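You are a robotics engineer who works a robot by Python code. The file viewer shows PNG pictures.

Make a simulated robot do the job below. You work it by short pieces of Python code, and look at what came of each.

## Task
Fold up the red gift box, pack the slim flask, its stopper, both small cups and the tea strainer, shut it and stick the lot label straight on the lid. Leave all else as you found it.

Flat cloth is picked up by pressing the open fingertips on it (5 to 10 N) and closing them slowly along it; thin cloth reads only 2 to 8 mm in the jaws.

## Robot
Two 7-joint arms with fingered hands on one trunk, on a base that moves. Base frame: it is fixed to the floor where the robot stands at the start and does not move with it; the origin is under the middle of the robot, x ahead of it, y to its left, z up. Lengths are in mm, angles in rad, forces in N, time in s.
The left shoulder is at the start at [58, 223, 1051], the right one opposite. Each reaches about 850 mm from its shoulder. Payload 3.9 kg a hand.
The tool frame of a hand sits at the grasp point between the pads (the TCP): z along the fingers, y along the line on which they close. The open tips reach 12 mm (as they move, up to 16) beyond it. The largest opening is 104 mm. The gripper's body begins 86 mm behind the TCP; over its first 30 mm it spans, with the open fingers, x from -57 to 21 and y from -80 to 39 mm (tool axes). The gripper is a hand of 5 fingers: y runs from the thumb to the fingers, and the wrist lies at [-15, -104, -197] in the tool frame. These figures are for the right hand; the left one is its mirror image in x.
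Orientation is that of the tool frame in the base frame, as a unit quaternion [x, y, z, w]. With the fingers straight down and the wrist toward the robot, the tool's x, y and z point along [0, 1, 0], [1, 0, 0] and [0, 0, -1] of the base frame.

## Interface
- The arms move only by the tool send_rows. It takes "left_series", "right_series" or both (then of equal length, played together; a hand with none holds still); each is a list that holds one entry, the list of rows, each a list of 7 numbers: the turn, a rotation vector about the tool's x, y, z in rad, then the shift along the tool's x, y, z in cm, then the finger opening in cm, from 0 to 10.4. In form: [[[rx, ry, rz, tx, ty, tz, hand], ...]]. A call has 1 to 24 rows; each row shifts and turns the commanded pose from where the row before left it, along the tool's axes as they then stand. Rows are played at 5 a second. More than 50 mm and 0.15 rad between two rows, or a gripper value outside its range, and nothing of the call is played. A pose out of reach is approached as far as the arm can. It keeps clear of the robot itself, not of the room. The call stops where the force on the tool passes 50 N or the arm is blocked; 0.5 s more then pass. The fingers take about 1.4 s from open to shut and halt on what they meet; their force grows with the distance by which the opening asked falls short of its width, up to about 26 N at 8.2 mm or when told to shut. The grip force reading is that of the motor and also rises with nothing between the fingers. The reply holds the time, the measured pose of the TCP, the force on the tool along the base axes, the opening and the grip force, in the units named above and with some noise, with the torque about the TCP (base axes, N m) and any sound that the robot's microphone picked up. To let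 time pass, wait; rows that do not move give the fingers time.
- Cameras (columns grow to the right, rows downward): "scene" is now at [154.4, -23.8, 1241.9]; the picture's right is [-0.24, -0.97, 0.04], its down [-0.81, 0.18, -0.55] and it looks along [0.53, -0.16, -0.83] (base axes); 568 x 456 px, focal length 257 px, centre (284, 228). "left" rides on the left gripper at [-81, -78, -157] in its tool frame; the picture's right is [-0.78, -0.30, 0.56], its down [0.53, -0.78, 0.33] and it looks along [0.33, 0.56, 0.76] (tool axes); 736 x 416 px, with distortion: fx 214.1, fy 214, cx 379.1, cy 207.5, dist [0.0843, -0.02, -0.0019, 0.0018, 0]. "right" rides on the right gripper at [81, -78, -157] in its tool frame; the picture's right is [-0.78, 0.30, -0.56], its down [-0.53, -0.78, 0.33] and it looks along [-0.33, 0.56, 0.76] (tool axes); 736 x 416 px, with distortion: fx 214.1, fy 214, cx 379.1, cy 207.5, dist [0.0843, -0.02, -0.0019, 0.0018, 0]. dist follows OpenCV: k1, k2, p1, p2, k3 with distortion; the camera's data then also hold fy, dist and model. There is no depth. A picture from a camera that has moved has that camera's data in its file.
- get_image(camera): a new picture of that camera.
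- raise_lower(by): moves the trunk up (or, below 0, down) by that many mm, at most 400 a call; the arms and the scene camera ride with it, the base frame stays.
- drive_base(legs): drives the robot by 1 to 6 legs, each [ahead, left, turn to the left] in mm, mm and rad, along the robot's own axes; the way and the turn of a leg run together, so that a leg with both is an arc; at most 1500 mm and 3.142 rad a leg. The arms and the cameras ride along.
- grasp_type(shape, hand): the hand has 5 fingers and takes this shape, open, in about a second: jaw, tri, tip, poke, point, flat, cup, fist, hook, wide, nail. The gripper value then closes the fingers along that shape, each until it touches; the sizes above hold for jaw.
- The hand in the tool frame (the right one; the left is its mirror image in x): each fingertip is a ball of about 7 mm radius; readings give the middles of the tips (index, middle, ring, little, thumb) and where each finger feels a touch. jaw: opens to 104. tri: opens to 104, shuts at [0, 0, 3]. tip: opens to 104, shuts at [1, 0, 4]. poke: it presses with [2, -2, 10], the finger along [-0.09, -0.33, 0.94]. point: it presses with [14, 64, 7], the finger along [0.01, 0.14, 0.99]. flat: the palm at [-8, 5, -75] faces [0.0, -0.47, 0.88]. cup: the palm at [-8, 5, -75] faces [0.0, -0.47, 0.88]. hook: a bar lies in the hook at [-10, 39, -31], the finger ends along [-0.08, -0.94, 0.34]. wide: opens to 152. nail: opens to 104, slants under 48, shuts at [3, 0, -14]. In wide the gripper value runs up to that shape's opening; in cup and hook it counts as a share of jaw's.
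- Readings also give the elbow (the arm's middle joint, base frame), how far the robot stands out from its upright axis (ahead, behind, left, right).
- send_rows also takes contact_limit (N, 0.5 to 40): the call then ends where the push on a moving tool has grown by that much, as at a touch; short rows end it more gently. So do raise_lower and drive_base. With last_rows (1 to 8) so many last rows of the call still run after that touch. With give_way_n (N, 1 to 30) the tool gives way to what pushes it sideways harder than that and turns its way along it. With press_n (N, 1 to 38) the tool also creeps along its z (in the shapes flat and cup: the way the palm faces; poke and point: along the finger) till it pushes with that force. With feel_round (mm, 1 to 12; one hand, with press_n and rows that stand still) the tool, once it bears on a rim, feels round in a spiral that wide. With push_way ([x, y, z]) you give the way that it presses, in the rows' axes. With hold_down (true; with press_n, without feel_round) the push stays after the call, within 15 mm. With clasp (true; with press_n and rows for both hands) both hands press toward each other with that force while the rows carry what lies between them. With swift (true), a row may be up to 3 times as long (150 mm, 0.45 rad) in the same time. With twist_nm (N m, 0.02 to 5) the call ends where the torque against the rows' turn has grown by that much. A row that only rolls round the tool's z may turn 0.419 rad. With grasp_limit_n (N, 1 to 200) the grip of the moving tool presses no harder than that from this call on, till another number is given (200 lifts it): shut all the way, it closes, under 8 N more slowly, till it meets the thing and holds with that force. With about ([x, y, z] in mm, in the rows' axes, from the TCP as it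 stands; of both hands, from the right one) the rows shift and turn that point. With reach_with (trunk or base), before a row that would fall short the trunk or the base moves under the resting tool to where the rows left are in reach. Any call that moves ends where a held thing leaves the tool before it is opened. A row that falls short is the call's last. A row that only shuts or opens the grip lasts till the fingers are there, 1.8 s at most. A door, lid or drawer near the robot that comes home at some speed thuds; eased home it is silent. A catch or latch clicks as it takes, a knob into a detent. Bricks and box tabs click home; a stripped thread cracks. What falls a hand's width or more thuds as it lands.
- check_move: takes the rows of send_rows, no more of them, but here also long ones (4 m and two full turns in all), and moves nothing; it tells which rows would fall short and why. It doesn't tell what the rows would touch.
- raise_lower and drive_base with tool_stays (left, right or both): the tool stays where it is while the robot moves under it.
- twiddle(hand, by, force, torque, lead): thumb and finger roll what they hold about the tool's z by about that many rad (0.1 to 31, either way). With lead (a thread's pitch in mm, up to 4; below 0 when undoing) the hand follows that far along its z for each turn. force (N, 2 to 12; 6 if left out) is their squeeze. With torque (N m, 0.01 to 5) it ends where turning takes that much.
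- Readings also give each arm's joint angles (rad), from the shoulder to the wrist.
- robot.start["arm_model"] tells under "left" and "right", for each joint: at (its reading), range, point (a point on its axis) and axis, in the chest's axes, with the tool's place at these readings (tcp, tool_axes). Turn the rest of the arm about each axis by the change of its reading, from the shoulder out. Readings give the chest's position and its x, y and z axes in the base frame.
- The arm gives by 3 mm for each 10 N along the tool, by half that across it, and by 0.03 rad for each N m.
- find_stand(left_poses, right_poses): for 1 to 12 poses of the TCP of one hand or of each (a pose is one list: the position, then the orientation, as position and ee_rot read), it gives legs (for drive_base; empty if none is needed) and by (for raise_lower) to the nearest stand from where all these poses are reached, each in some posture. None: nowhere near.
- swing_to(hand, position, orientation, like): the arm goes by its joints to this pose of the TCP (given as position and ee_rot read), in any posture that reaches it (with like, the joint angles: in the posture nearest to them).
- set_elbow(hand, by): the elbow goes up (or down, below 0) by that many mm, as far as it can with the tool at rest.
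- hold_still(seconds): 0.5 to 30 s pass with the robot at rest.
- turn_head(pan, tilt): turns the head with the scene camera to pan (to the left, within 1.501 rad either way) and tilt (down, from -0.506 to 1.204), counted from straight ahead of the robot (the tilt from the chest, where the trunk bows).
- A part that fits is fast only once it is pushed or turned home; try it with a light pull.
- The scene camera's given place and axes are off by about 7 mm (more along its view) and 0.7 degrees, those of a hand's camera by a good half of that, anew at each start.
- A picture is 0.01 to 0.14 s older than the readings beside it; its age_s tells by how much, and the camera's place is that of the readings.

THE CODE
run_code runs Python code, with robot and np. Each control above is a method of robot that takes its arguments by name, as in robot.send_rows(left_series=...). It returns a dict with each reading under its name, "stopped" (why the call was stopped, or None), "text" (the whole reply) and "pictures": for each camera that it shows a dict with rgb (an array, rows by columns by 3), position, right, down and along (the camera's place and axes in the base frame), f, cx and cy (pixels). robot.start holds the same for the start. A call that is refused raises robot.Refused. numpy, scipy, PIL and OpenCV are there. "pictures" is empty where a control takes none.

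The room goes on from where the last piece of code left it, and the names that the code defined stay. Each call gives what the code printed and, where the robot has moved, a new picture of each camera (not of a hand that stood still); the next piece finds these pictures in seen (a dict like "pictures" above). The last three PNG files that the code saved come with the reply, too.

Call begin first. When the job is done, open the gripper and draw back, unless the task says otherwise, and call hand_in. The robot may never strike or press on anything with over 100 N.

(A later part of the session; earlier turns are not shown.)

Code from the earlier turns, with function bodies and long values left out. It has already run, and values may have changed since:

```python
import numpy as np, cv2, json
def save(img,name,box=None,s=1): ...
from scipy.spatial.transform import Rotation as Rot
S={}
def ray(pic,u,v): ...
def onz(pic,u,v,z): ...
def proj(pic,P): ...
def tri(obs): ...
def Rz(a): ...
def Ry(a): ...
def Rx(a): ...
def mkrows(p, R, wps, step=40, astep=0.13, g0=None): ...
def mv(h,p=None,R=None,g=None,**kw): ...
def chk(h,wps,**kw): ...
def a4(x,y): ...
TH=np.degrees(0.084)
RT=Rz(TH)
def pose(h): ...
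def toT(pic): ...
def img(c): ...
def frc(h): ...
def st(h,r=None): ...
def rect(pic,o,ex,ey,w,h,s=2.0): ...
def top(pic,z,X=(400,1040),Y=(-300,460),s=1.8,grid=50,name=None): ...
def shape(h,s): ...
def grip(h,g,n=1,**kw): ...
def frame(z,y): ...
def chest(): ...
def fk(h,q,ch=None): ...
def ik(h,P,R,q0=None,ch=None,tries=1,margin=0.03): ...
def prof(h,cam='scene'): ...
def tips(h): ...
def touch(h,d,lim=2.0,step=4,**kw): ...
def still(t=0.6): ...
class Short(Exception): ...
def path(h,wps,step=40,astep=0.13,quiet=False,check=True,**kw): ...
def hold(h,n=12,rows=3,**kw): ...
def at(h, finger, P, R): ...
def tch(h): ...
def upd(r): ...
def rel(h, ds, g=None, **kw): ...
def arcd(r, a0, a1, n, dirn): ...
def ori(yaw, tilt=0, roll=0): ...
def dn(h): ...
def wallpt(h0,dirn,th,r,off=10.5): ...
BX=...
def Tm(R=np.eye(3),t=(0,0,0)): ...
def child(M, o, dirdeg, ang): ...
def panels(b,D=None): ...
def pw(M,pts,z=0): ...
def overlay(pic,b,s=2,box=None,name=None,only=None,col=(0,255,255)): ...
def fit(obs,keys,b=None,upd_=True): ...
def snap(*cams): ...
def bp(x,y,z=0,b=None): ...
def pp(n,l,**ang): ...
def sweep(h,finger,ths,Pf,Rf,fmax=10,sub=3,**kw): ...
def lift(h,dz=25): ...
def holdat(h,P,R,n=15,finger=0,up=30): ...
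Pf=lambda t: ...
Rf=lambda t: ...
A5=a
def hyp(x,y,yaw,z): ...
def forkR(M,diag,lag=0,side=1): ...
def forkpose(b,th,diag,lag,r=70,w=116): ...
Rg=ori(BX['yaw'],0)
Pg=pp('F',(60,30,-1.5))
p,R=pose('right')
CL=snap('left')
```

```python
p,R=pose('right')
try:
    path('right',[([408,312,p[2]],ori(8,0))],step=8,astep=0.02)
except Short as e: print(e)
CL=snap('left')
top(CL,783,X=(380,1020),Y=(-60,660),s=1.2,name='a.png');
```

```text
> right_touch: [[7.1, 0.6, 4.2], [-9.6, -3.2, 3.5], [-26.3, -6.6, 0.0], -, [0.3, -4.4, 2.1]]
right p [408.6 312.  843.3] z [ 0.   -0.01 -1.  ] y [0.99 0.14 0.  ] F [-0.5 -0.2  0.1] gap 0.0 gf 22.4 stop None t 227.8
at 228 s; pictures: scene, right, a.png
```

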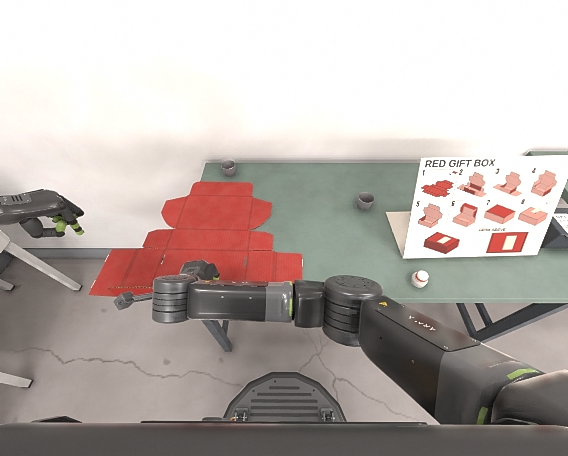

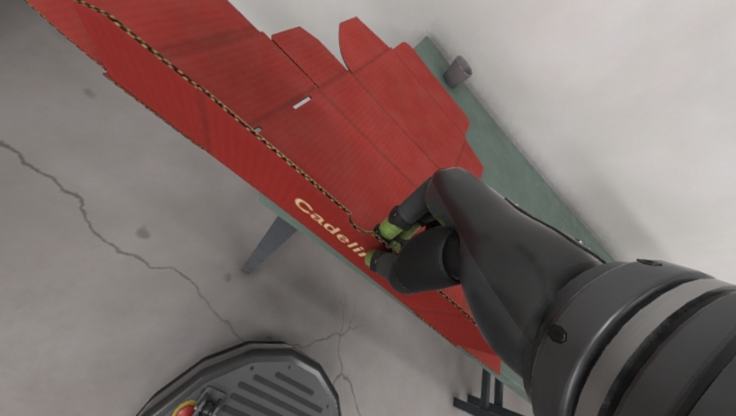

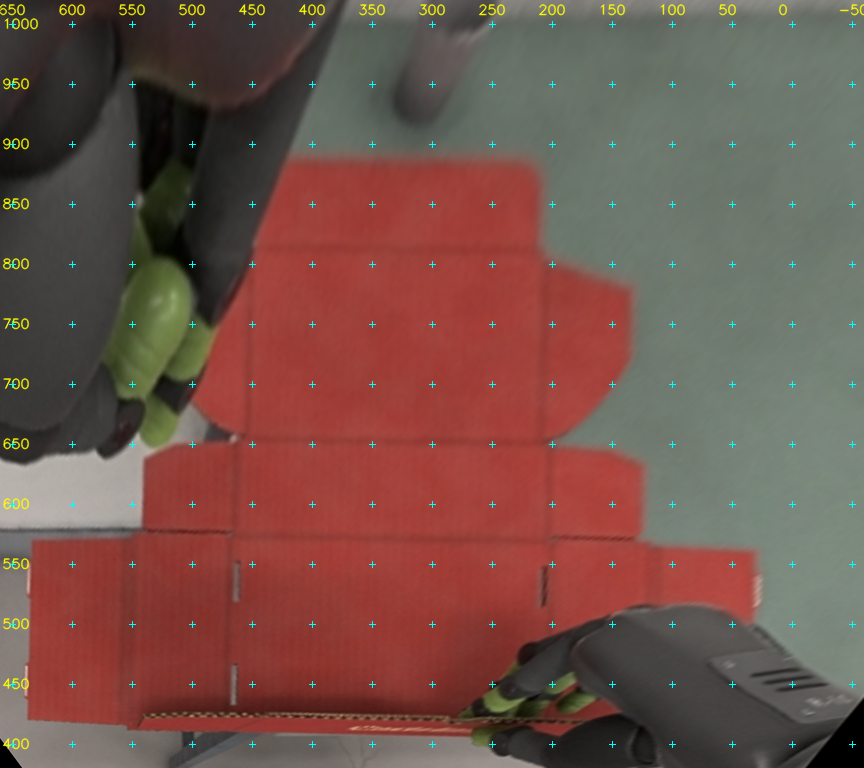

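```python
grip('right',4.0); p,R=pose('right')
path('right',[(p+[0,0,70],ori(8,0)),([450,150,960],ori(10,10))])
BX.update(x=490,y=335,yaw=-0.7)
r=upd(robot.drive_base(legs=[[20,250,-0.005]])); print(RT.T@np.r_[S['robot x, y, heading'][:2],0],S['robot x, y, heading'])
st('left');st('right')
r=upd(robot.raise_lower(by=-180,tool_stays='both')); print(r['stopped'],chest()[0]); st('left');st('right')
```

```text
right p [450.9 146.9 959.7] z [ 0.17  0.03 -0.99] y [0.97 0.17 0.17] F [-0.1 -0.1  0.1] gap 39.1 gf 0.1 stop None t 231.4
[ 81.245 340.384   0.   ] [52.4, 346.0, 0.081]
left p [ 501.5  809.2 1000.8] z [ 0.12 -0.12 -0.98] y [ 0.69 -0.7   0.17] F [ 0.4 -0.3  0.1] gap 0.0 gf 0.1 stop None t 234.2
right p [470.7 396.4 960. ] z [ 0.17  0.03 -0.99] y [0.97 0.17 0.17] F [-0.8 -0.3  0.4] gap 39.1 gf 0.1 stop None t 234.2
None [  90.673  342.701 1081.5  ]
left p [ 501.7  809.1 1001.2] z [ 0.13 -0.12 -0.98] y [ 0.69 -0.7   0.17] F [-0.3 -0.7  0.5] gap 0.0 gf 0.1 stop None t 237.6
right p [470.8 396.7 960.4] z [ 0.17  0.03 -0.99] y [0.97 0.17 0.17] F [-0.1  0.2 -0.6] gap 39.1 gf 0.0 stop None t 237.6
at 238 s; pictures: scene, right, left
```

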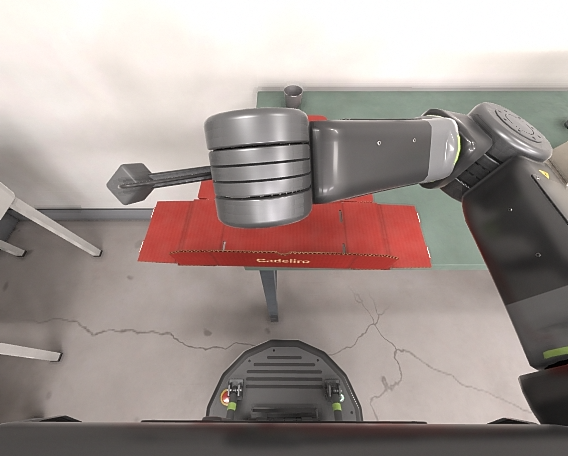

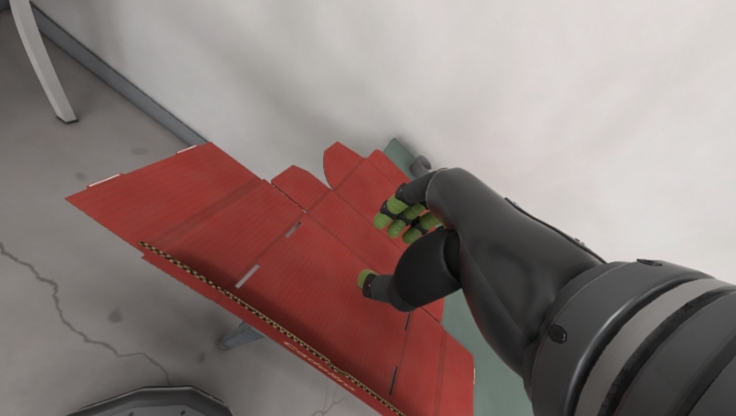

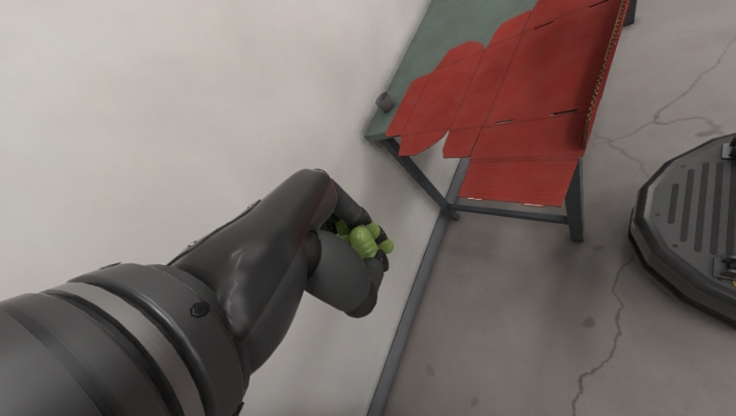

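```python
CL=toT(seen['left']);CR=toT(seen['right'])
SL=lambda sx,sy:(sx*43.5,sy*126.2)
fit([(CR,247.5,275.5,'base',SL(-1,1)),(CR,293,229.5,'base',SL(1,1)),(CR,393,379,'base',SL(-1,-1)),(CR,408,320,'base',SL(1,-1)),(CL,564,112,'base',SL(-1,1)),(CL,504,122,'base',SL(1,1)),(CL,544,24,'base',SL(1,-1))],['x','y','yaw'])
shape('right','point'); grip('right',10.4,n=4); print(S['right_fingertips'])
RP=ori(0,8)
holdat('right',bp(18,55),RP,18,up=90)
print(tips('right'),tch('right'))
shape('left','jaw')
for th,diag,lag in ((0,8,0),(30,15,0),(60,22,0),(90,25,0),(125,25,10)):
    P,R=forkpose(BX,th,diag,lag); e,q=ik('left',P,R,[0.7,0.6,-0.4,1.4,2.1,-1.5,1.0]); print(th,round(e,3),q.round(2))
print(S['left_joint angles'])
```

```text
{'x': 489.7, 'y': 339.2, 'yaw': -1.1} res [0.7 0.5 1.2 1.3 0.3 0.3 3.6]
[[14.2, 61.9, -0.4], [-10.1, -8.5, -56.5], [-25.2, -10.1, -64.0], [-36.8, -9.0, -66.8], [17.5, 30.8, -27.3]]
right p [446.8 379.6 775.5] z [ 0.16  0.   -0.99] y [0.99 0.   0.16] F [-3.4 -1.3 10.6] gap 0.1 gf 0.2 stop None t 243.3
[[511.264 393.114 787.839]
 [429.206 369.445 829.831]
 [426.419 354.331 836.945]
 [427.061 342.728 839.87 ]
 [472.721 397.135 807.5  ]] [[13.6, 65.2, 3.0], None, None, None, [8.1, -37.8, -89.1]]
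0 0.0 [ 1.01  0.35 -0.5   0.47  2.11 -1.82  1.27]
30 0.0 [ 1.04  0.4  -0.52  0.64  2.05 -1.83  0.9 ]
60 0.0 [ 0.94  0.53 -0.5   1.08  1.97 -1.7   0.66]
90 0.0 [ 0.73  0.67 -0.37  1.53  1.87 -1.48  0.39]
125 0.0 [ 0.42  0.7  -0.18  1.82  1.78 -1.28  0.06]
[2.309, 1.637, -1.796, 1.62, -1.023, 1.342, 2.381]
at 244 s; pictures: scene, right, left
```

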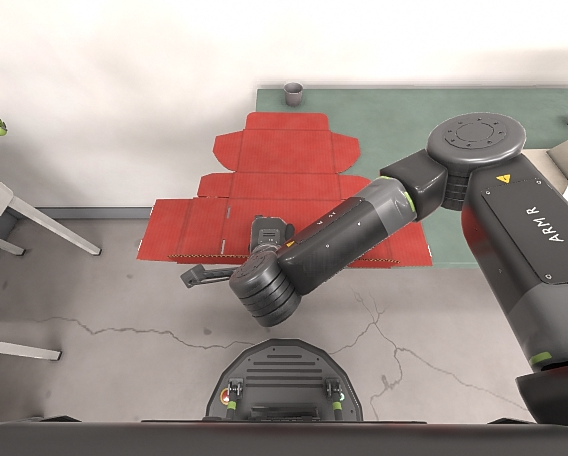

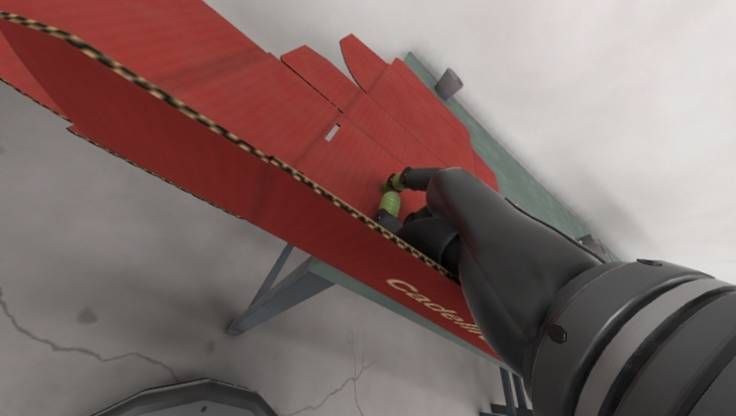

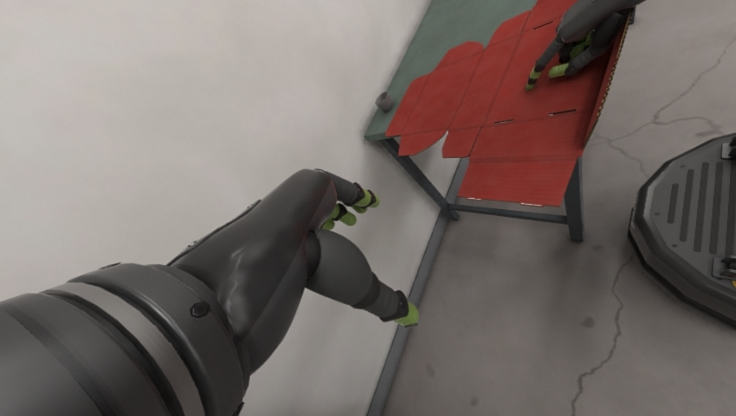

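```python
lift('right',20)
RP=ori(0,0)
holdat('right',bp(24,50),RP,18,up=22)
print(tips('right')[0],tch('right'))
def swing(h,P,R,like=None):
    kw={} if like is None else dict(like=list(map(float,like)))
    r=upd(robot.swing_to(hand=h,position=list(map(float,RT@np.array(P,float))),orientation=list(map(float,Rot.from_matrix(RT@R).as_quat())),**kw)); st(h); print(S[h+'_joint angles']); return r
P,R=forkpose(BX,0,8,0); print(P,R)
P1=P+[-60,230,120]
e,q=ik('left',P1,R,[0.7,0.6,-0.4,1.4,2.1,-1.5,1.0]); print(P1,e,q)
```

```text
right p [450.7 373.5 785.3] z [ 0.03  0.01 -1.  ] y [ 1.   -0.    0.03] F [-5.5 -1.8 13.6] gap 0.3 gf 0.0 stop None t 248.7
[516.1   386.258 788.592] [[13.6, 66.8, 4.3], None, None, None, None]
[643.146 489.864 818.6  ] [[-0.987 -0.095 -0.127]
 [ 0.159 -0.592 -0.79 ]
 [-0.    -0.8    0.6  ]]
[583.146 719.864 938.6  ] 0.14877403902730235 [ 1.194  0.955 -1.134  0.672  2.832 -1.977  1.325]
at 249 s; pictures: scene, right
```

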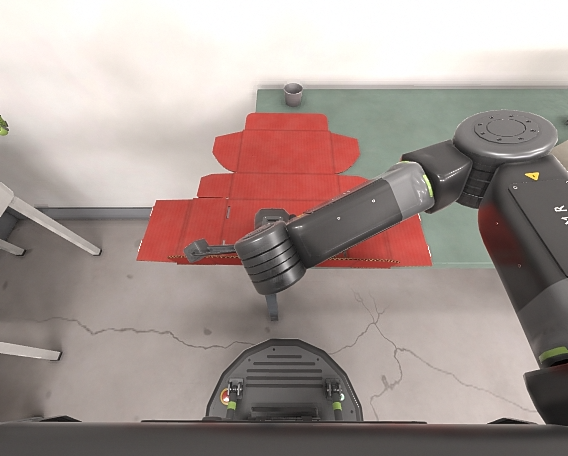

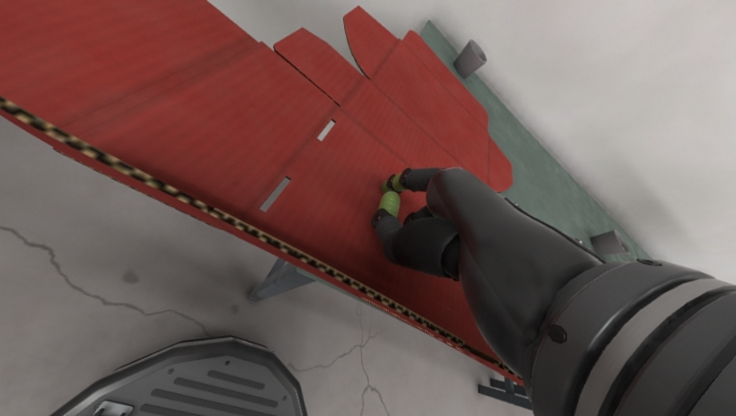

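```python
lift('right',25)
r=upd(robot.raise_lower(by=-90,tool_stays='both')); print(r['stopped'],chest()[0],chest()[1][:,0]); st('left');st('right')
P,R=forkpose(BX,0,8,0)
for d in ([0,0,0],[0,115,0],[-20,200,100]):
    P1=P+d; e,q=ik('left',P1,R,[0.7,0.6,-0.4,1.4,2.1,-1.5,1.0]); print(P1,e,q)
print(S['right_joint angles'],S['right_elbow'])
```

```text
None [134.313 342.539 982.5  ] [ 0.959 -0.004 -0.282]
left p [ 501.2  810.2 1000.5] z [ 0.13 -0.12 -0.98] y [ 0.69 -0.7   0.17] F [-0.4 -0.7  0.2] gap 97.5 gf 0.0 stop None t 253.9
right p [452.1 373.  802.9] z [-0.  0. -1.] y [ 1. -0. -0.] F [ 0.8 -0.5  0.3] gap 96.2 gf 0.1 stop None t 253.9
[643.146 489.864 818.6  ] 4.3865787760538476e-05 [ 0.968  0.589 -0.465  1.194  2.302 -1.584  1.679]
[643.146 604.864 818.6  ] 8.53893030679479e-05 [ 1.05   0.686 -0.415  0.905  2.337 -1.874  1.578]
[623.146 689.864 918.6  ] 0.00029947431756633205 [ 1.246  0.912 -0.587  0.874  2.598 -1.977  1.683]
[1.862, 0.126, -1.463, 2.283, 1.07, -1.976, 2.016] [484.6, 138.1, 975.2]
at 254 s; pictures: scene, right
```

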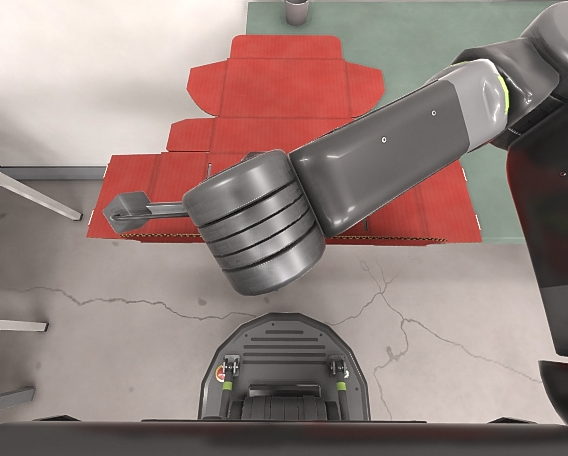

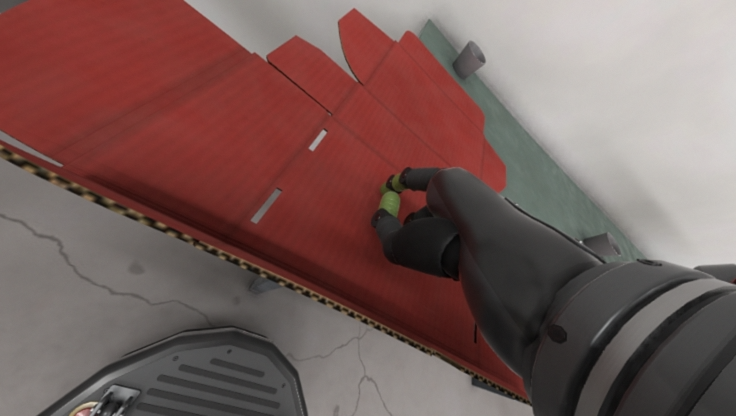

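```python
def hyp(x,y,yaw,z):
    pitch=np.interp(z,[880,982,1057,1172,1260],[26,16.4,9.6,2.2,0]); dx=np.interp(z,[880,982,1057,1172,1260],[105,53,20,-22,-30])
    return np.array([x,y,z])+Rz(yaw)@np.array([dx,0,0]), Rz(yaw)@Ry(pitch)
MB=panels(dict(BX,B=130))['B'][0]
for ch in [(60,480,-25,1080),(40,520,-25,1100),(60,540,-30,1130),(20,560,-30,1100)]:
    c=hyp(*ch); print('robot',ch)
    for yw in (0,15):
        Rr=ori(yw,0); Pr=bp(24,50,7)-Rr@np.array([14,62,0])
        e,q=ik('right',Pr,Rr,[1.0,0.9,-1,2.0,1,-1.5,1],c); pts=fk('right',q,c)[2]
        seg=np.linspace(pts[3],pts[5],6); loc=(seg-MB[:3,3])@MB[:3,:3]
        print('  R',yw,round(e,3),q.round(2),'elbow',pts[3].round(0),'n',loc[:,2].round(0),'w',loc[:,1].round(0))
    q=[0.7,0.6,-0.4,1.4,2.1,-1.5,1.0]
    for th,diag,lag,d in ((0,8,0,115),(0,8,0,0),(60,22,0,0),(90,25,0,0),(128,25,10,0)):
        P,R=forkpose(BX,th,diag,lag); e,q=ik('left',P+[0,d,0],R,q,c); print('    L',th,round(e,3),q.round(2))
```

```text
robot (60, 480, -25, 1080)
  R 0 0.0 [ 1.13  0.23 -1.33  2.05  0.48 -1.63  1.12] elbow [235.  92. 902.] n [177. 149. 122.  94.  67.  40.] w [-253. -199. -145.  -90.  -36.   18.]
  R 15 0.0 [ 1.14  0.34 -1.28  2.04  0.63 -1.42  0.82] elbow [217.  63. 909.] n [186. 155. 123.  92.  60.  29.] w [-282. -230. -179. -127.  -76.  -24.]
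    L 0 0.0 [ 0.4   0.84 -0.18  1.02  2.45 -1.59  1.34]
    L 0 0.0 [ 0.48  0.7  -0.28  1.17  2.35 -1.36  1.43]
    L 60 0.0 [ 0.48  0.84 -0.2   1.54  2.04 -1.32  0.84]
    L 90 0.0 [ 0.24  0.89 -0.02  1.9   1.82 -1.12  0.61]
    L 128 0.0 [-0.1   0.78  0.16  2.17  1.59 -0.91  0.26]
robot (40, 520, -25, 1100)
  R 0 0.0 [ 1.09  0.33 -1.3   1.97  0.5  -1.48  1.01] elbow [188. 111. 922.] n [200. 168. 136. 104.  72.  40.] w [-234. -184. -134.  -83.  -33.   18.]
  R 15 0.0 [ 1.1   0.42 -1.26  1.93  0.67 -1.28  0.69] elbow [172.  88. 931.] n [207. 171. 136. 100.  64.  29.] w [-257. -211. -164. -117.  -71.  -24.]
    L 0 0.0 [ 0.56  0.72 -0.27  0.84  2.36 -1.6   1.3 ]
    L 0 0.0 [ 0.62  0.57 -0.34  0.94  2.27 -1.39  1.37]
    L 60 0.0 [ 0.6   0.72 -0.31  1.39  1.97 -1.32  0.8 ]
    L 90 0.0 [ 0.4   0.81 -0.21  1.77  1.75 -1.08  0.6 ]
    L 128 0.0 [ 0.08  0.79 -0.1   2.05  1.51 -0.81  0.29]
robot (60, 540, -30, 1130)
  R 0 0.0 [ 1.01  0.33 -1.33  1.91  0.48 -1.37  0.93] elbow [156. 130. 941.] n [213. 178. 143. 109.  74.  40.] w [-216. -169. -123.  -76.  -29.   18.]
  R 15 0.0 [ 1.03  0.4  -1.3   1.86  0.67 -1.18  0.6 ] elbow [143. 110. 952.] n [215. 178. 141. 103.  66.  29.] w [-236. -193. -151. -109.  -66.  -24.]
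    L 0 0.0 [ 0.37  0.74 -0.2   0.9   2.4  -1.54  1.23]
    L 0 0.0 [ 0.47  0.59 -0.29  0.97  2.3  -1.33  1.3 ]
    L 60 0.0 [ 0.42  0.75 -0.24  1.45  1.97 -1.22  0.76]
    L 90 0.0 [ 0.2   0.82 -0.14  1.82  1.72 -0.98  0.57]
    L 128 0.0 [-0.09  0.77 -0.06  2.07  1.45 -0.69  0.27]
robot (20, 560, -30, 1100)
  R 0 0.0 [ 1.13  0.3  -1.28  1.83  0.58 -1.37  0.87] elbow [144. 143. 931.] n [229. 191. 153. 115.  77.  40.] w [-203. -159. -115.  -71.  -26.   18.]
  R 15 0.0 [ 1.14  0.36 -1.24  1.78  0.77 -1.19  0.52] elbow [131. 126. 939.] n [233. 192. 151. 111.  70.  29.] w [-220. -181. -142. -103.  -63.  -24.]
    L 0 0.0 [ 0.52  0.74 -0.22  0.85  2.37 -1.54  1.3 ]
    L 0 0.0 [ 0.62  0.58 -0.31  0.91  2.28 -1.35  1.36]
    L 60 0.0 [ 0.6   0.74 -0.29  1.36  1.97 -1.27  0.81]
    L 90 0.0 [ 0.4   0.83 -0.21  1.75  1.73 -1.02  0.63]
    L 128 0.0 [ 0.11  0.81 -0.12  2.03  1.45 -0.73  0.38]
at 254 s; pictures: none, as the robot has not moved
```

```python
print(onz(A5,185/1.6,235/1.6,900),onz(A5,0,290/1.6,900),onz(A5,232/1.6,205/1.6,880))
def base():
    x,y,h=S['robot x, y, heading']; p=RT.T@np.array([x,y,0.]); return p[0],p[1],np.degrees(h)-TH
def drive(x,y,yaw,**kw):
    x0,y0,h0=base(); dh=np.radians(yaw-h0)
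    d=Rz(-(h0+yaw)/2)@np.array([x-x0,y-y0,0.])
    if abs(dh)>1e-3: d*= (dh/2)/np.sin(dh/2)
    r=upd(robot.drive_base(legs=[[float(d[0]),float(d[1]),float(dh)]],**kw)); print('base',np.round(base(),1),r['stopped']); return r
r=upd(robot.raise_lower(by=108)); print(r['stopped'],chest()[0]); st('left');st('right')
```

```text
[ 124.891 1190.432  900.   ] [-227.978 1228.31   900.   ] [ 261.551 1288.658  880.   ]
None [  85.091  341.966 1096.5  ]
left p [ 502.   810.7 1106.5] z [ 0.12 -0.13 -0.98] y [ 0.69 -0.7   0.18] F [-0.3  0.2 -0.1] gap 97.5 gf 0.0 stop None t 258.1
right p [453.1 373.2 908.2] z [ 0. -0. -1.] y [ 1. -0.  0.] F [-0.3 -0.4  0.7] gap 96.2 gf 0.1 stop None t 258.1
at 258 s; pictures: scene, right, left
```

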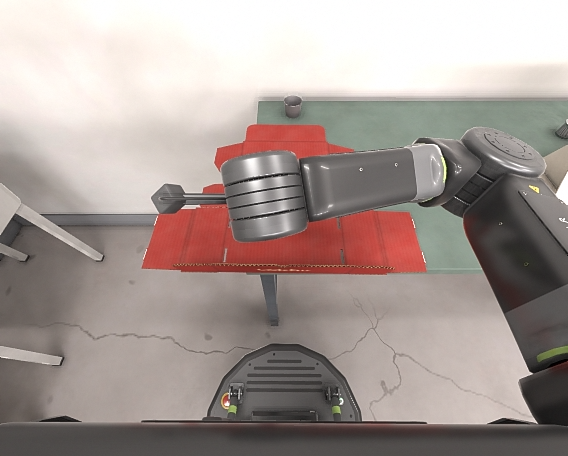

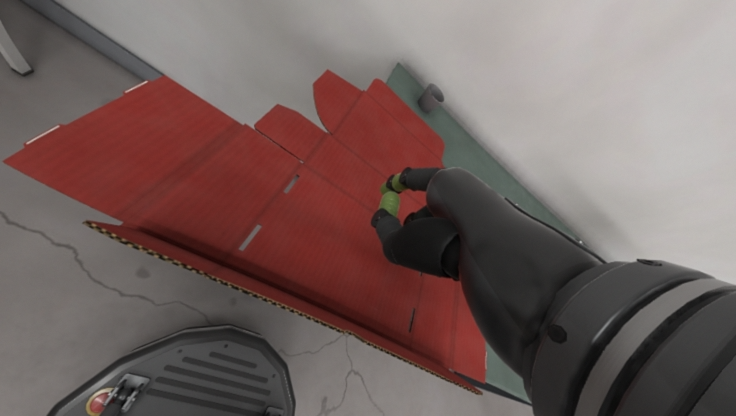

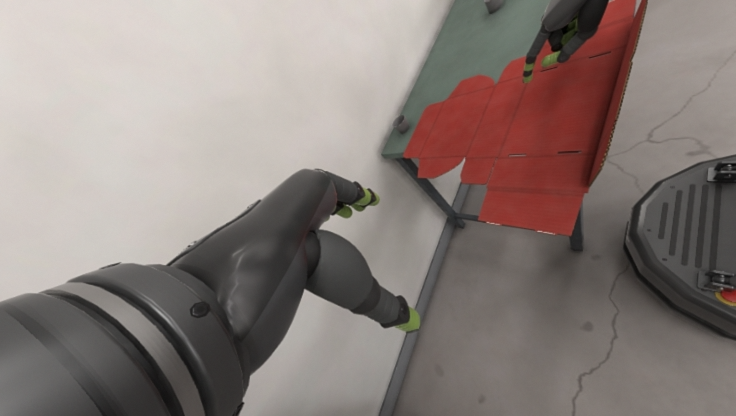

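```python
drive(50,500,-25)
upd(robot.turn_head(pan=0.2,tilt=0.85))
RP=ori(-1,2)
path('right',[(at('right',0,bp(25,50,110),RP),RP)])
P,R=forkpose(BX,0,8,0)
P1=P+[-20,190,110]; e,q=ik('left',P1,R,[0.5,0.8,-0.2,1.0,2.4,-1.6,1.3]); print(P1,e,q)
r=swing('left',P1,R,q)
```

```text
base [ 47.8 498.1 -24.8] None
right p [452.7 378.8 893.7] z [ 0.03 -0.   -1.  ] y [ 1.   -0.02  0.03] F [-0.6  0.1 -0.7] gap 96.2 gf 0.1 stop None t 266.1
[623.146 679.864 928.6  ] 6.403426300316443e-05 [ 0.255  1.024 -0.013  1.211  2.577 -1.594  1.508]
Traceback (most recent call last):
  File "code50", line 8, in <module>
    r=swing('left',P1,R,q)
  File "code46", line 8, in swing
    r=upd(robot.swing_to(hand=h,position=list(map(float,RT@np.array(P,float))),orientation=list(map(float,Rot.from_matrix(RT@R).as_quat())),**kw)); st(h); print(S[h+'_joint angles']); return r
          ~~~~~~~~~~~~~~^^^^^^^^^^^^^^^^^^^^^^^^^^^^^^^^^^^^^^^^^^^^^^^^^^^^^^^^^^^^^^^^^^^^^^^^^^^^^^^^^^^^^^^^^^^^^^^^^^^^^^^^^^^^^^^^^^^^^^^^^
Refused: it found no way there; nothing moved
at 267 s; pictures: scene, right, left
```

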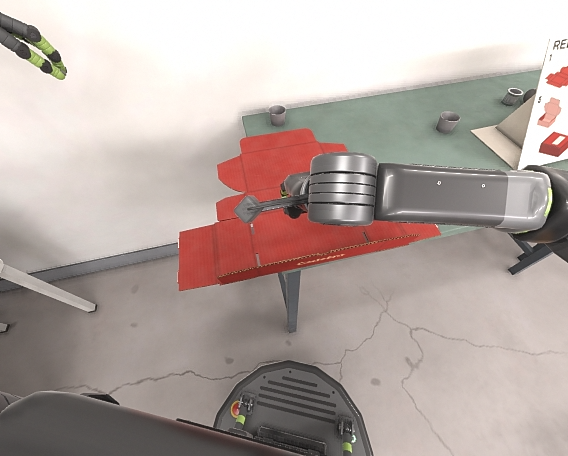

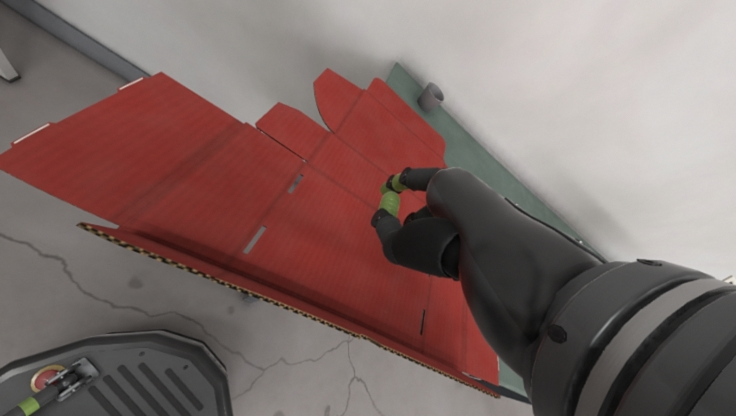

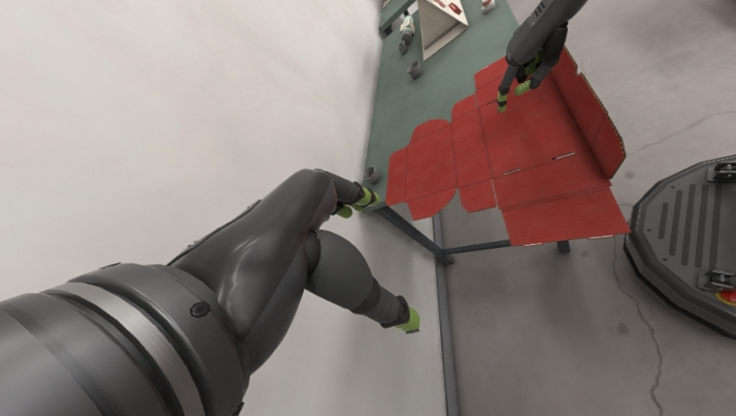

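```python
q0=np.array(S['left_joint angles']);print(q0)
qa=np.array([1.3,1.3,-0.9,1.4,-0.6,0.35,2.2]); qb=np.array([1.2,1.2,-0.8,1.4,0.9,-0.1,1.2]); qc=np.array([0.9,1.1,-0.5,1.3,2.2,-0.7,0.9]); qd=np.array([0.45,1.05,-0.1,1.25,2.5,-1.4,1.3])
Q=[q0,qa,qb,qc,qd]
for a,b in zip(Q[:-1],Q[1:]):
    for t in (0.5,1):
        P_,R_,pts,_=fk('left',a+(b-a)*t); print(P_.round(0),'elbow',pts[3].round(0),'wrist',pts[5].round(0))
```

```text
[ 1.539  1.461 -0.747  1.463 -1.107  1.606  2.527]
[ 719.  658. 1131.] elbow [ 390.  946. 1082.] wrist [ 644.  850. 1217.]
[ 818.  640. 1133.] elbow [ 408.  930. 1062.] wrist [ 676.  813. 1141.]
[ 840.  643. 1173.] elbow [ 416.  920. 1052.] wrist [ 681.  795. 1129.]
[ 862.  642. 1143.] elbow [ 424.  909. 1040.] wrist [ 685.  777. 1117.]
[ 855.  630. 1064.] elbow [ 424.  903. 1016.] wrist [ 694.  785. 1086.]
[ 794.  596. 1043.] elbow [419. 898. 991.] wrist [ 699.  798. 1049.]
[733. 611. 999.] elbow [398. 905. 963.] wrist [ 689.  830. 1001.]
[665. 647. 978.] elbow [371. 915. 940.] wrist [670. 870. 955.]
at 267 s; pictures: none, as the robot has not moved
```

```python
def jswing(h,q):
    P_,R_,_,_=fk(h,q); return swing(h,P_,R_,q)
for q in Q[1:]:
    jswing('left',q)
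```

```text
left p [ 817.9  640.4 1130.2] z [ 0.55 -0.67 -0.5 ] y [ 0.43 -0.3   0.86] F [-0.3  0.  -1.8] gap 97.5 gf 0.1 stop None t 271.2
[1.911, 1.34, -1.716, 1.381, 0.133, 0.326, 1.63]
left p [ 860.1  640.3 1149.6] z [ 0.56 -0.78 -0.28] y [0.69 0.26 0.67] F [0.2 0.1 0.1] gap 97.5 gf 0.1 stop None t 273.8
[1.288, 1.229, -0.948, 1.398, 0.461, -0.063, 1.695]
left p [ 793.8  596.2 1052.8] z [-0.03 -1.    0.09] y [ 0.93 -0.06 -0.36] F [ 1.  -0.7 -0.1] gap 97.5 gf 0.1 stop None t 277.0
[0.876, 1.079, -0.447, 1.286, 2.161, -0.73, 0.911]
left p [664.2 646.9 988.9] z [-0.24 -0.83  0.51] y [ 0.28 -0.56 -0.78] F [-0.3 -0.1 -0.3] gap 97.5 gf 0.0 stop None t 278.8
[0.45, 1.028, -0.07, 1.241, 2.471, -1.421, 1.314]
at 279 s; pictures: scene, left
```

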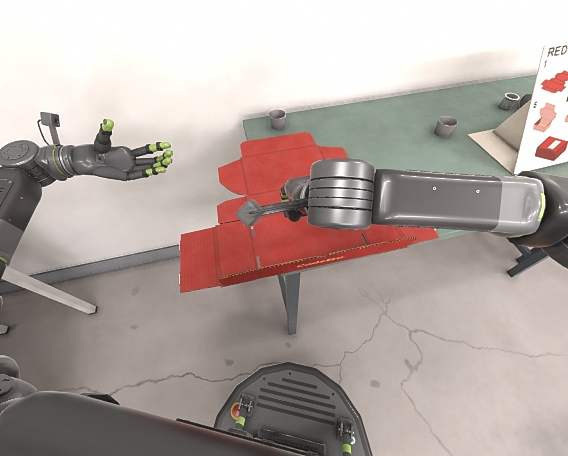

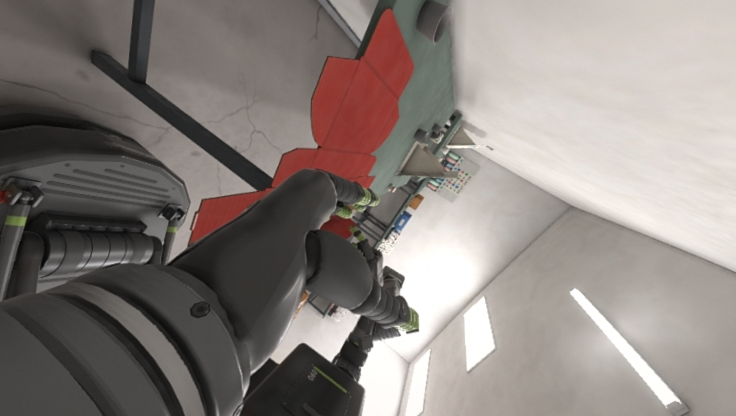

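```python
CR=snap('right')
fit([(CR,255,239.5,'base',SL(-1,1)),(CR,295,184,'base',SL(1,1)),(CR,422.5,322,'base',SL(-1,-1)),(CR,79,223,'FL',(77,62))],['x','y','yaw','F'])
RP=ori(-1,2)
holdat('right',bp(25,50),RP,16,up=24)
print(tips('right')[0],tch('right'))
P,R=forkpose(BX,0,8,0)
path('left',[(P+[10,150,60],R),(P+[10,130,-8],R)])
print(tips('left'))
path('left',[(P+[0,0,-8],R)],step=12,contact_limit=3)
print(tips('left'),tch('left'))
```

```text
{'x': 485.8, 'y': 339.7, 'yaw': -0.6, 'F': 78.6} res [0.4 0.6 1.4 0.2]
right p [449.4 376.  783.1] z [ 0.06  0.01 -1.  ] y [ 1.   -0.01  0.06] F [-3.9 -1.4 12.5] gap 0.0 gf 0.1 stop None t 285.2
[513.457 387.964 787.676] [[15.4, 65.8, 4.5], None, None, None, None]
   > right_touch: [[15.5, 66.1, 5.6], -, -, -, -]
left p [650.6 622.9 810.1] z [-0.12 -0.79  0.6 ] y [-0.09 -0.59 -0.8 ] F [ 0.2 -0.5  0.9] gap 97.5 gf 0.1 stop None t 288.2
[[651.538 585.887 768.835]
 [633.256 586.03  764.646]
 [618.615 592.134 762.871]
 [604.933 610.339 752.733]
 [655.879 656.255 857.782]]
   > right_touch: [[14.7, 65.6, 5.1], -, -, -, -]
left p [637.8 491.4 810.9] z [-0.12 -0.79  0.6 ] y [-0.09 -0.59 -0.8 ] F [ 0.1  0.4 -0.5] gap 97.5 gf 0.1 stop None t 294.4
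[[638.823 454.402 769.63 ]
 [620.537 454.496 765.458]
 [605.878 460.562 763.696]
 [592.138 478.73  753.573]
 [643.055 524.773 858.581]] None
at 295 s; pictures: scene, right, left
```

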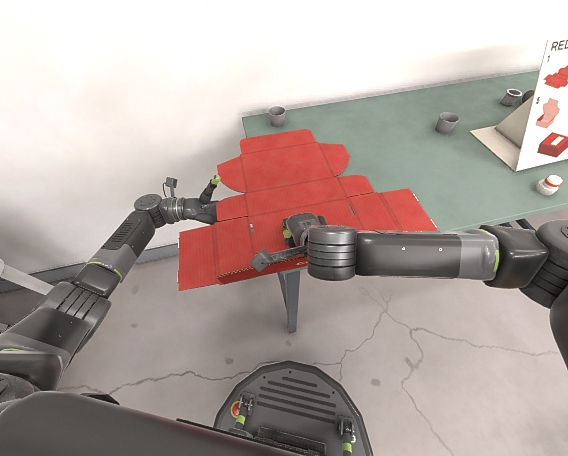

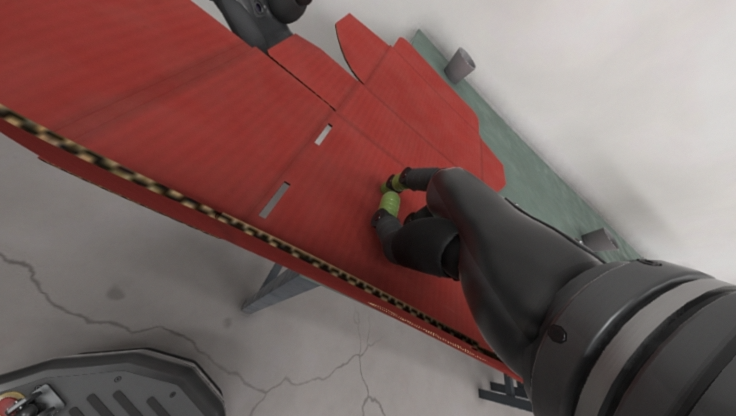

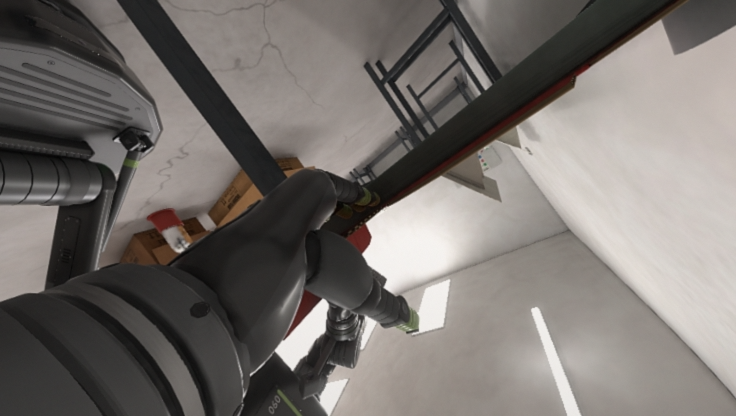

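```python
Pf=lambda t: pp('B',(70,114,-10.5),B=t)
Rf=lambda t: forkR(panels(dict(BX,B=t))['B'][0],np.interp(t,[0,30,60,90],[8,15,22,25]),np.interp(t,[90,128],[0,10]))
r=sweep('left',0,[0,8,18,30,45,60],Pf,Rf)
```

```text
8 [639. 451. 776.] err 6 F [-0.7  0.6 -1.8] [(0, [-7.1, 54.2, 5.9]), (1, [9.7, 55.1, 8.2])] oth [-2.9 -2.4 15.7] 
18 [639. 454. 796.] err 3 F [-0.6 -1.7 -6. ] [(0, [-5.7, 54.6, 4.9]), (1, [10.8, 55.1, 7.1])] oth [-1.  -1.  15.4] 
30 [633. 453. 811.] err 2 F [ 0.9  0.5 -7.4] [(0, [-6.2, 50.2, 7.3])] oth [-0.8  0.5 15.5] 
45 [623. 453. 827.] err 3 F [ 0.6  2.4 -6.4] [(0, [-6.5, 48.8, 7.1])] oth [-0.5  0.6 15.2] 
60 [615. 453. 839.] err 2 F [ 2.2  0.2 -5.5] [(0, [-6.0, 49.4, 6.9])] oth [-2.   1.4 15.3]
at 304 s; pictures: scene, right, left
```

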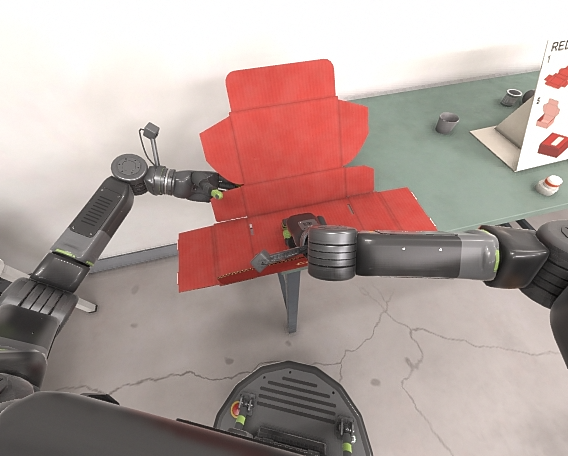

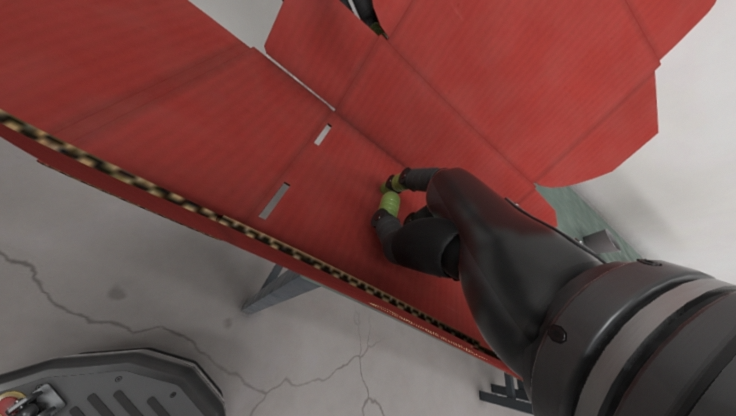

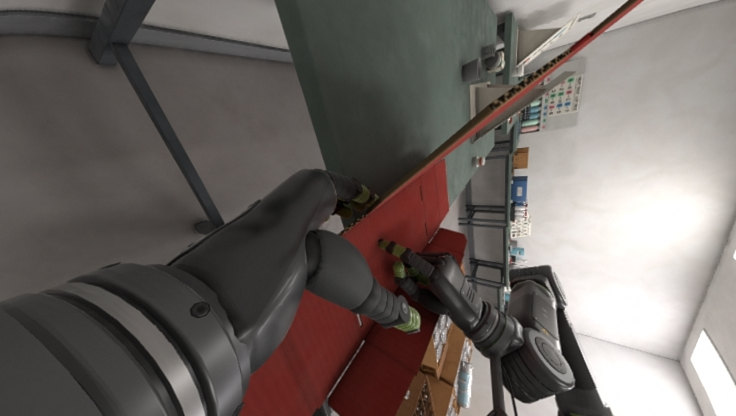

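```python
Pf=lambda t: pp('B',(np.interp(t,[60,90,130],[69,66,64.5]),114,-10.5),B=t)
r=sweep('left',0,[60,75,90,105],Pf,Rf)
```

```text
75 [593. 453. 849.] err 5 F [ 4.3 -1.  -1.8] [(0, [-5.9, 46.1, 8.7])] oth [-0.2  0.9 16.2] 
90 [579. 453. 851.] err 2 F [3.8 0.3 2. ] [(0, [-6.2, 45.8, 7.4])] oth [-1.2  0.3 14.9] 
105 [561. 453. 848.] err 1 F [2.6 0.5 2.8] [(0, [-5.0, 45.0, 8.4])] oth [ 0.4  1.2 14.9]
at 311 s; pictures: scene, right, left
```

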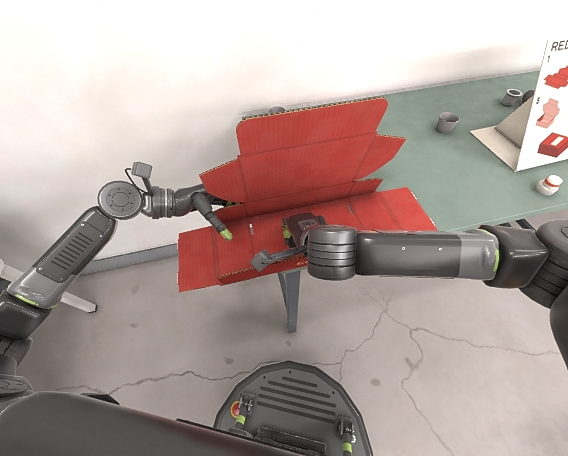

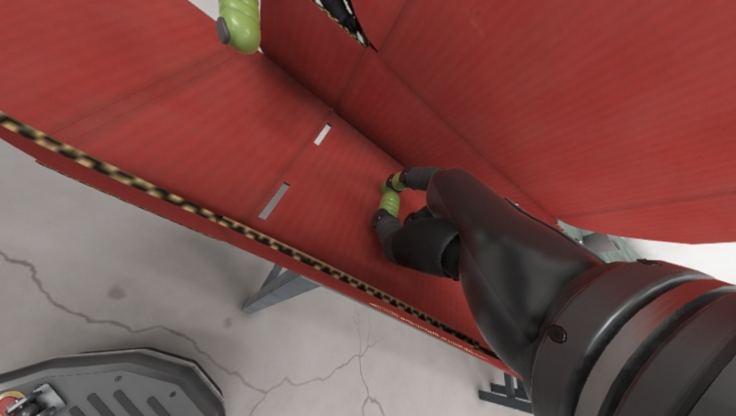

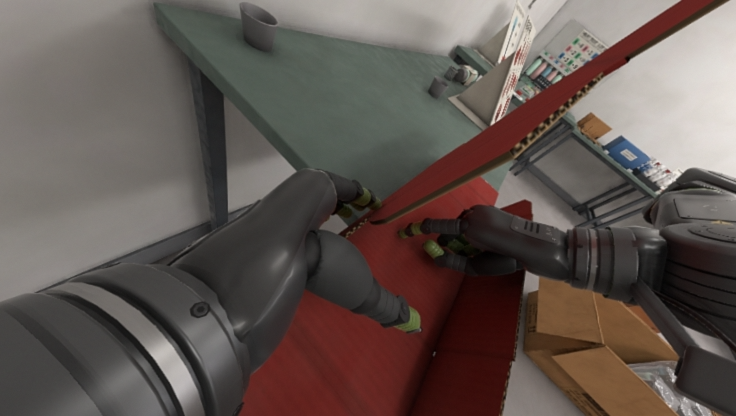

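```python
r=sweep('left',0,[105,115,123,130],Pf,Rf)
for i in range(3):
    still(3); print(frc('left').round(2),frc('right').round(1),tch('left'))
```

```text
115 [552. 454. 843.] err 4 F [ 2.8 -1.5  0.4] [(0, [-4.7, 46.9, 7.6])] oth [ 1.   1.5 14.9] 
123 [542. 453. 843.] err 0 F [ 3.3  0.2 -0.4] [(0, [-5.2, 48.2, 8.4])] oth [ 0.1  0.9 15.7] 
130 [538. 451. 843.] err 5 F [2.4 1.5 1. ] [(0, [-5.2, 54.5, 6.0]), (1, [11.1, 55.5, 7.2])] oth [ 1.1  0.7 14.6] 
[2.21 0.01 1.6 ] [ 1.2 -0.6 15.1] [None, [11.2, 54.4, 7.0], None, None, None]
[ 1.8  -0.05  3.3 ] [ 0.9  0.2 16.4] [None, [11.9, 55.3, 7.4], None, None, None]
[2.03 0.23 0.7 ] [ 0.5  1.  15.6] [None, [11.2, 54.6, 6.6], None, None, None]
at 327 s; pictures: scene, right, left
```

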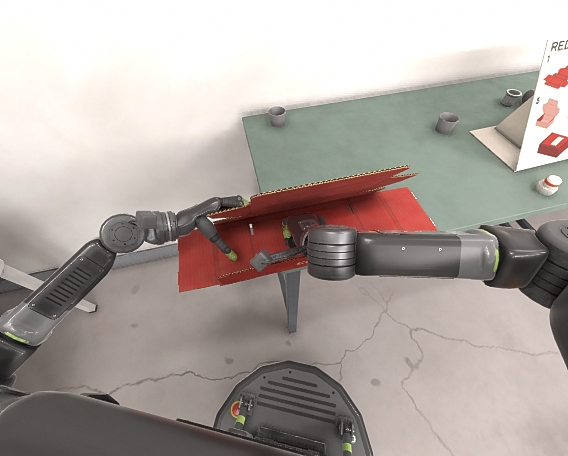

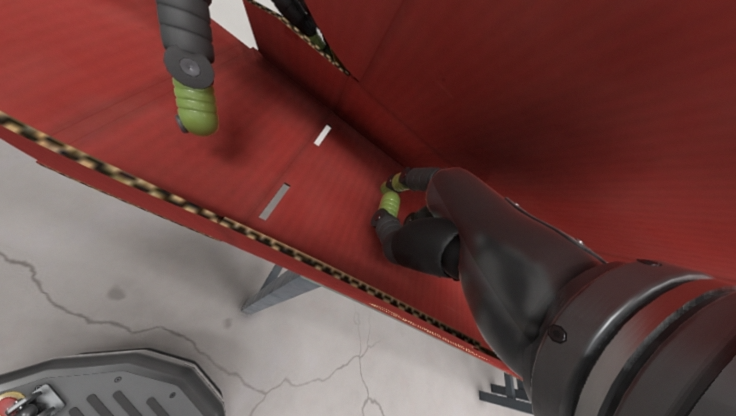

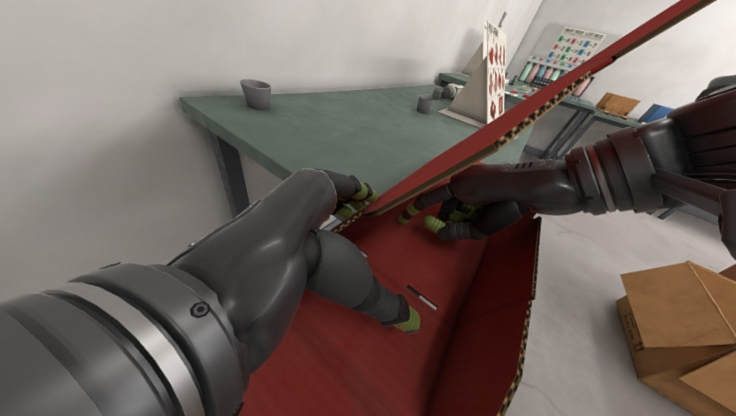

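```python
CL,CR,CS=snap('left','right','scene')
fit([(CL,617,56,'lid',(160.5,122.5)),(CR,352,76,'B',(79,129.5)),(CR,322,134.5,'base',SL(1,1)),(CR,275,201,'base',SL(-1,1)),(CL,540,217,'FR',(77,-62)),(CS,406,166,'T',(75,-100))],['x','y','B','lid','F'])
save(np.vstack([overlay(CL,BX,1.6,(300,0,736,330)),overlay(CR,BX,1.6,(0,0,436,300))]),'a.png')
```

```text
{'x': 487.7, 'y': 341.4, 'B': 126.1, 'lid': -3.5, 'F': -11.8} res [3.  1.3 3.3 4.  3.6 2.4]
at 327 s; pictures: a.png
```

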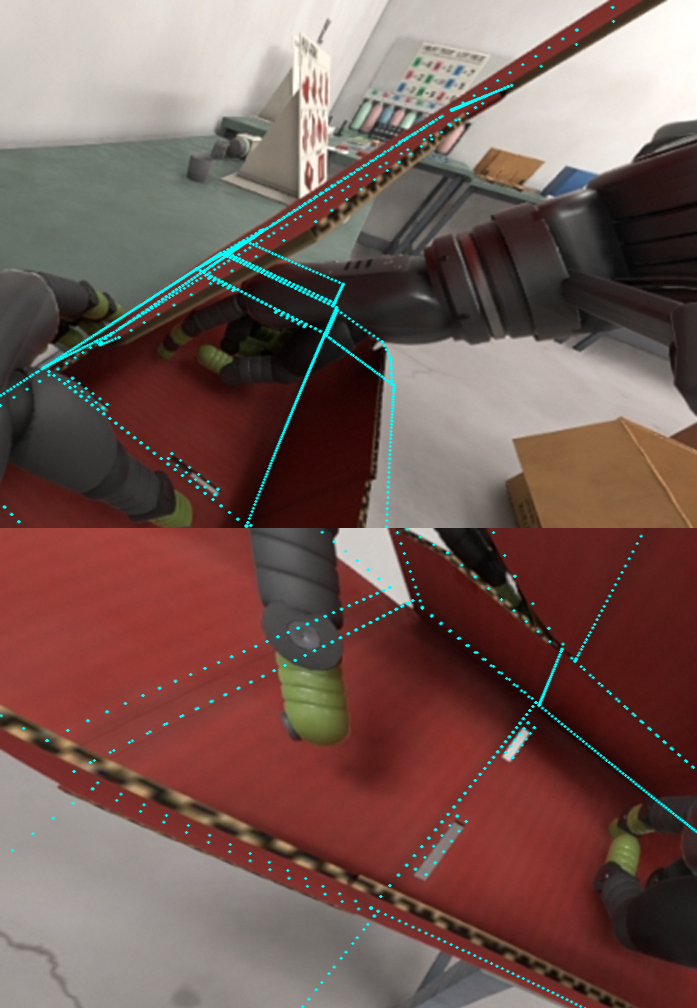

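```python
BX.update(F=80,lid=0,x=486.5,y=340.5)
r=sweep('left',0,[130,134],Pf,Rf)
r=sweep('left',0,[134,120,108,100,94,88,80,72],Pf,Rf,sub=2)
CL,CR,CS=snap('left','right','scene')
save(np.vstack([overlay(CL,dict(BX,B=92),1.6,(300,0,736,330)),overlay(CR,dict(BX,B=92),1.6,(0,0,436,300))]),'a.png')
```

```text
134 [532. 451. 837.] err 3 F [ 2.8 -1.1  1.7] [(1, [11.1, 55.8, 7.1])] oth [ 0.9  1.8 16.3] 
120 [544. 455. 844.] err 2 F [ 1.1 -1.1  0.4] [(1, [12.2, 53.5, 7.9])] oth [ 0.3  0.9 15.7] 
108 [558. 452. 847.] err 2 F [ 0.6  0.5 -0.4] [(1, [12.0, 53.6, 8.0])] oth [ 0.   0.1 16.1] 
100 [567. 455. 851.] err 2 F [-0.3 -0.2  0.7] None oth [ 0.   0.4 16.2] 
94 [575. 453. 848.] err 2 F [ 0.7  0.4 -0.5] None oth [ 0.5  0.7 16.3] 
88 [582. 453. 850.] err 1 F [-1.   0.2  0.1] None oth [-0.2 -0.7 14.8] 
80 [592. 454. 845.] err 2 F [ 0.3 -0.   0.4] None oth [ 0.2 -0.3 16. ] 
72 [600. 453. 845.] err 1 F [-0.1  0.7  0. ] None oth [ 0.4  0.7 16.7]
at 336 s; pictures: scene, right, left, a.png
```

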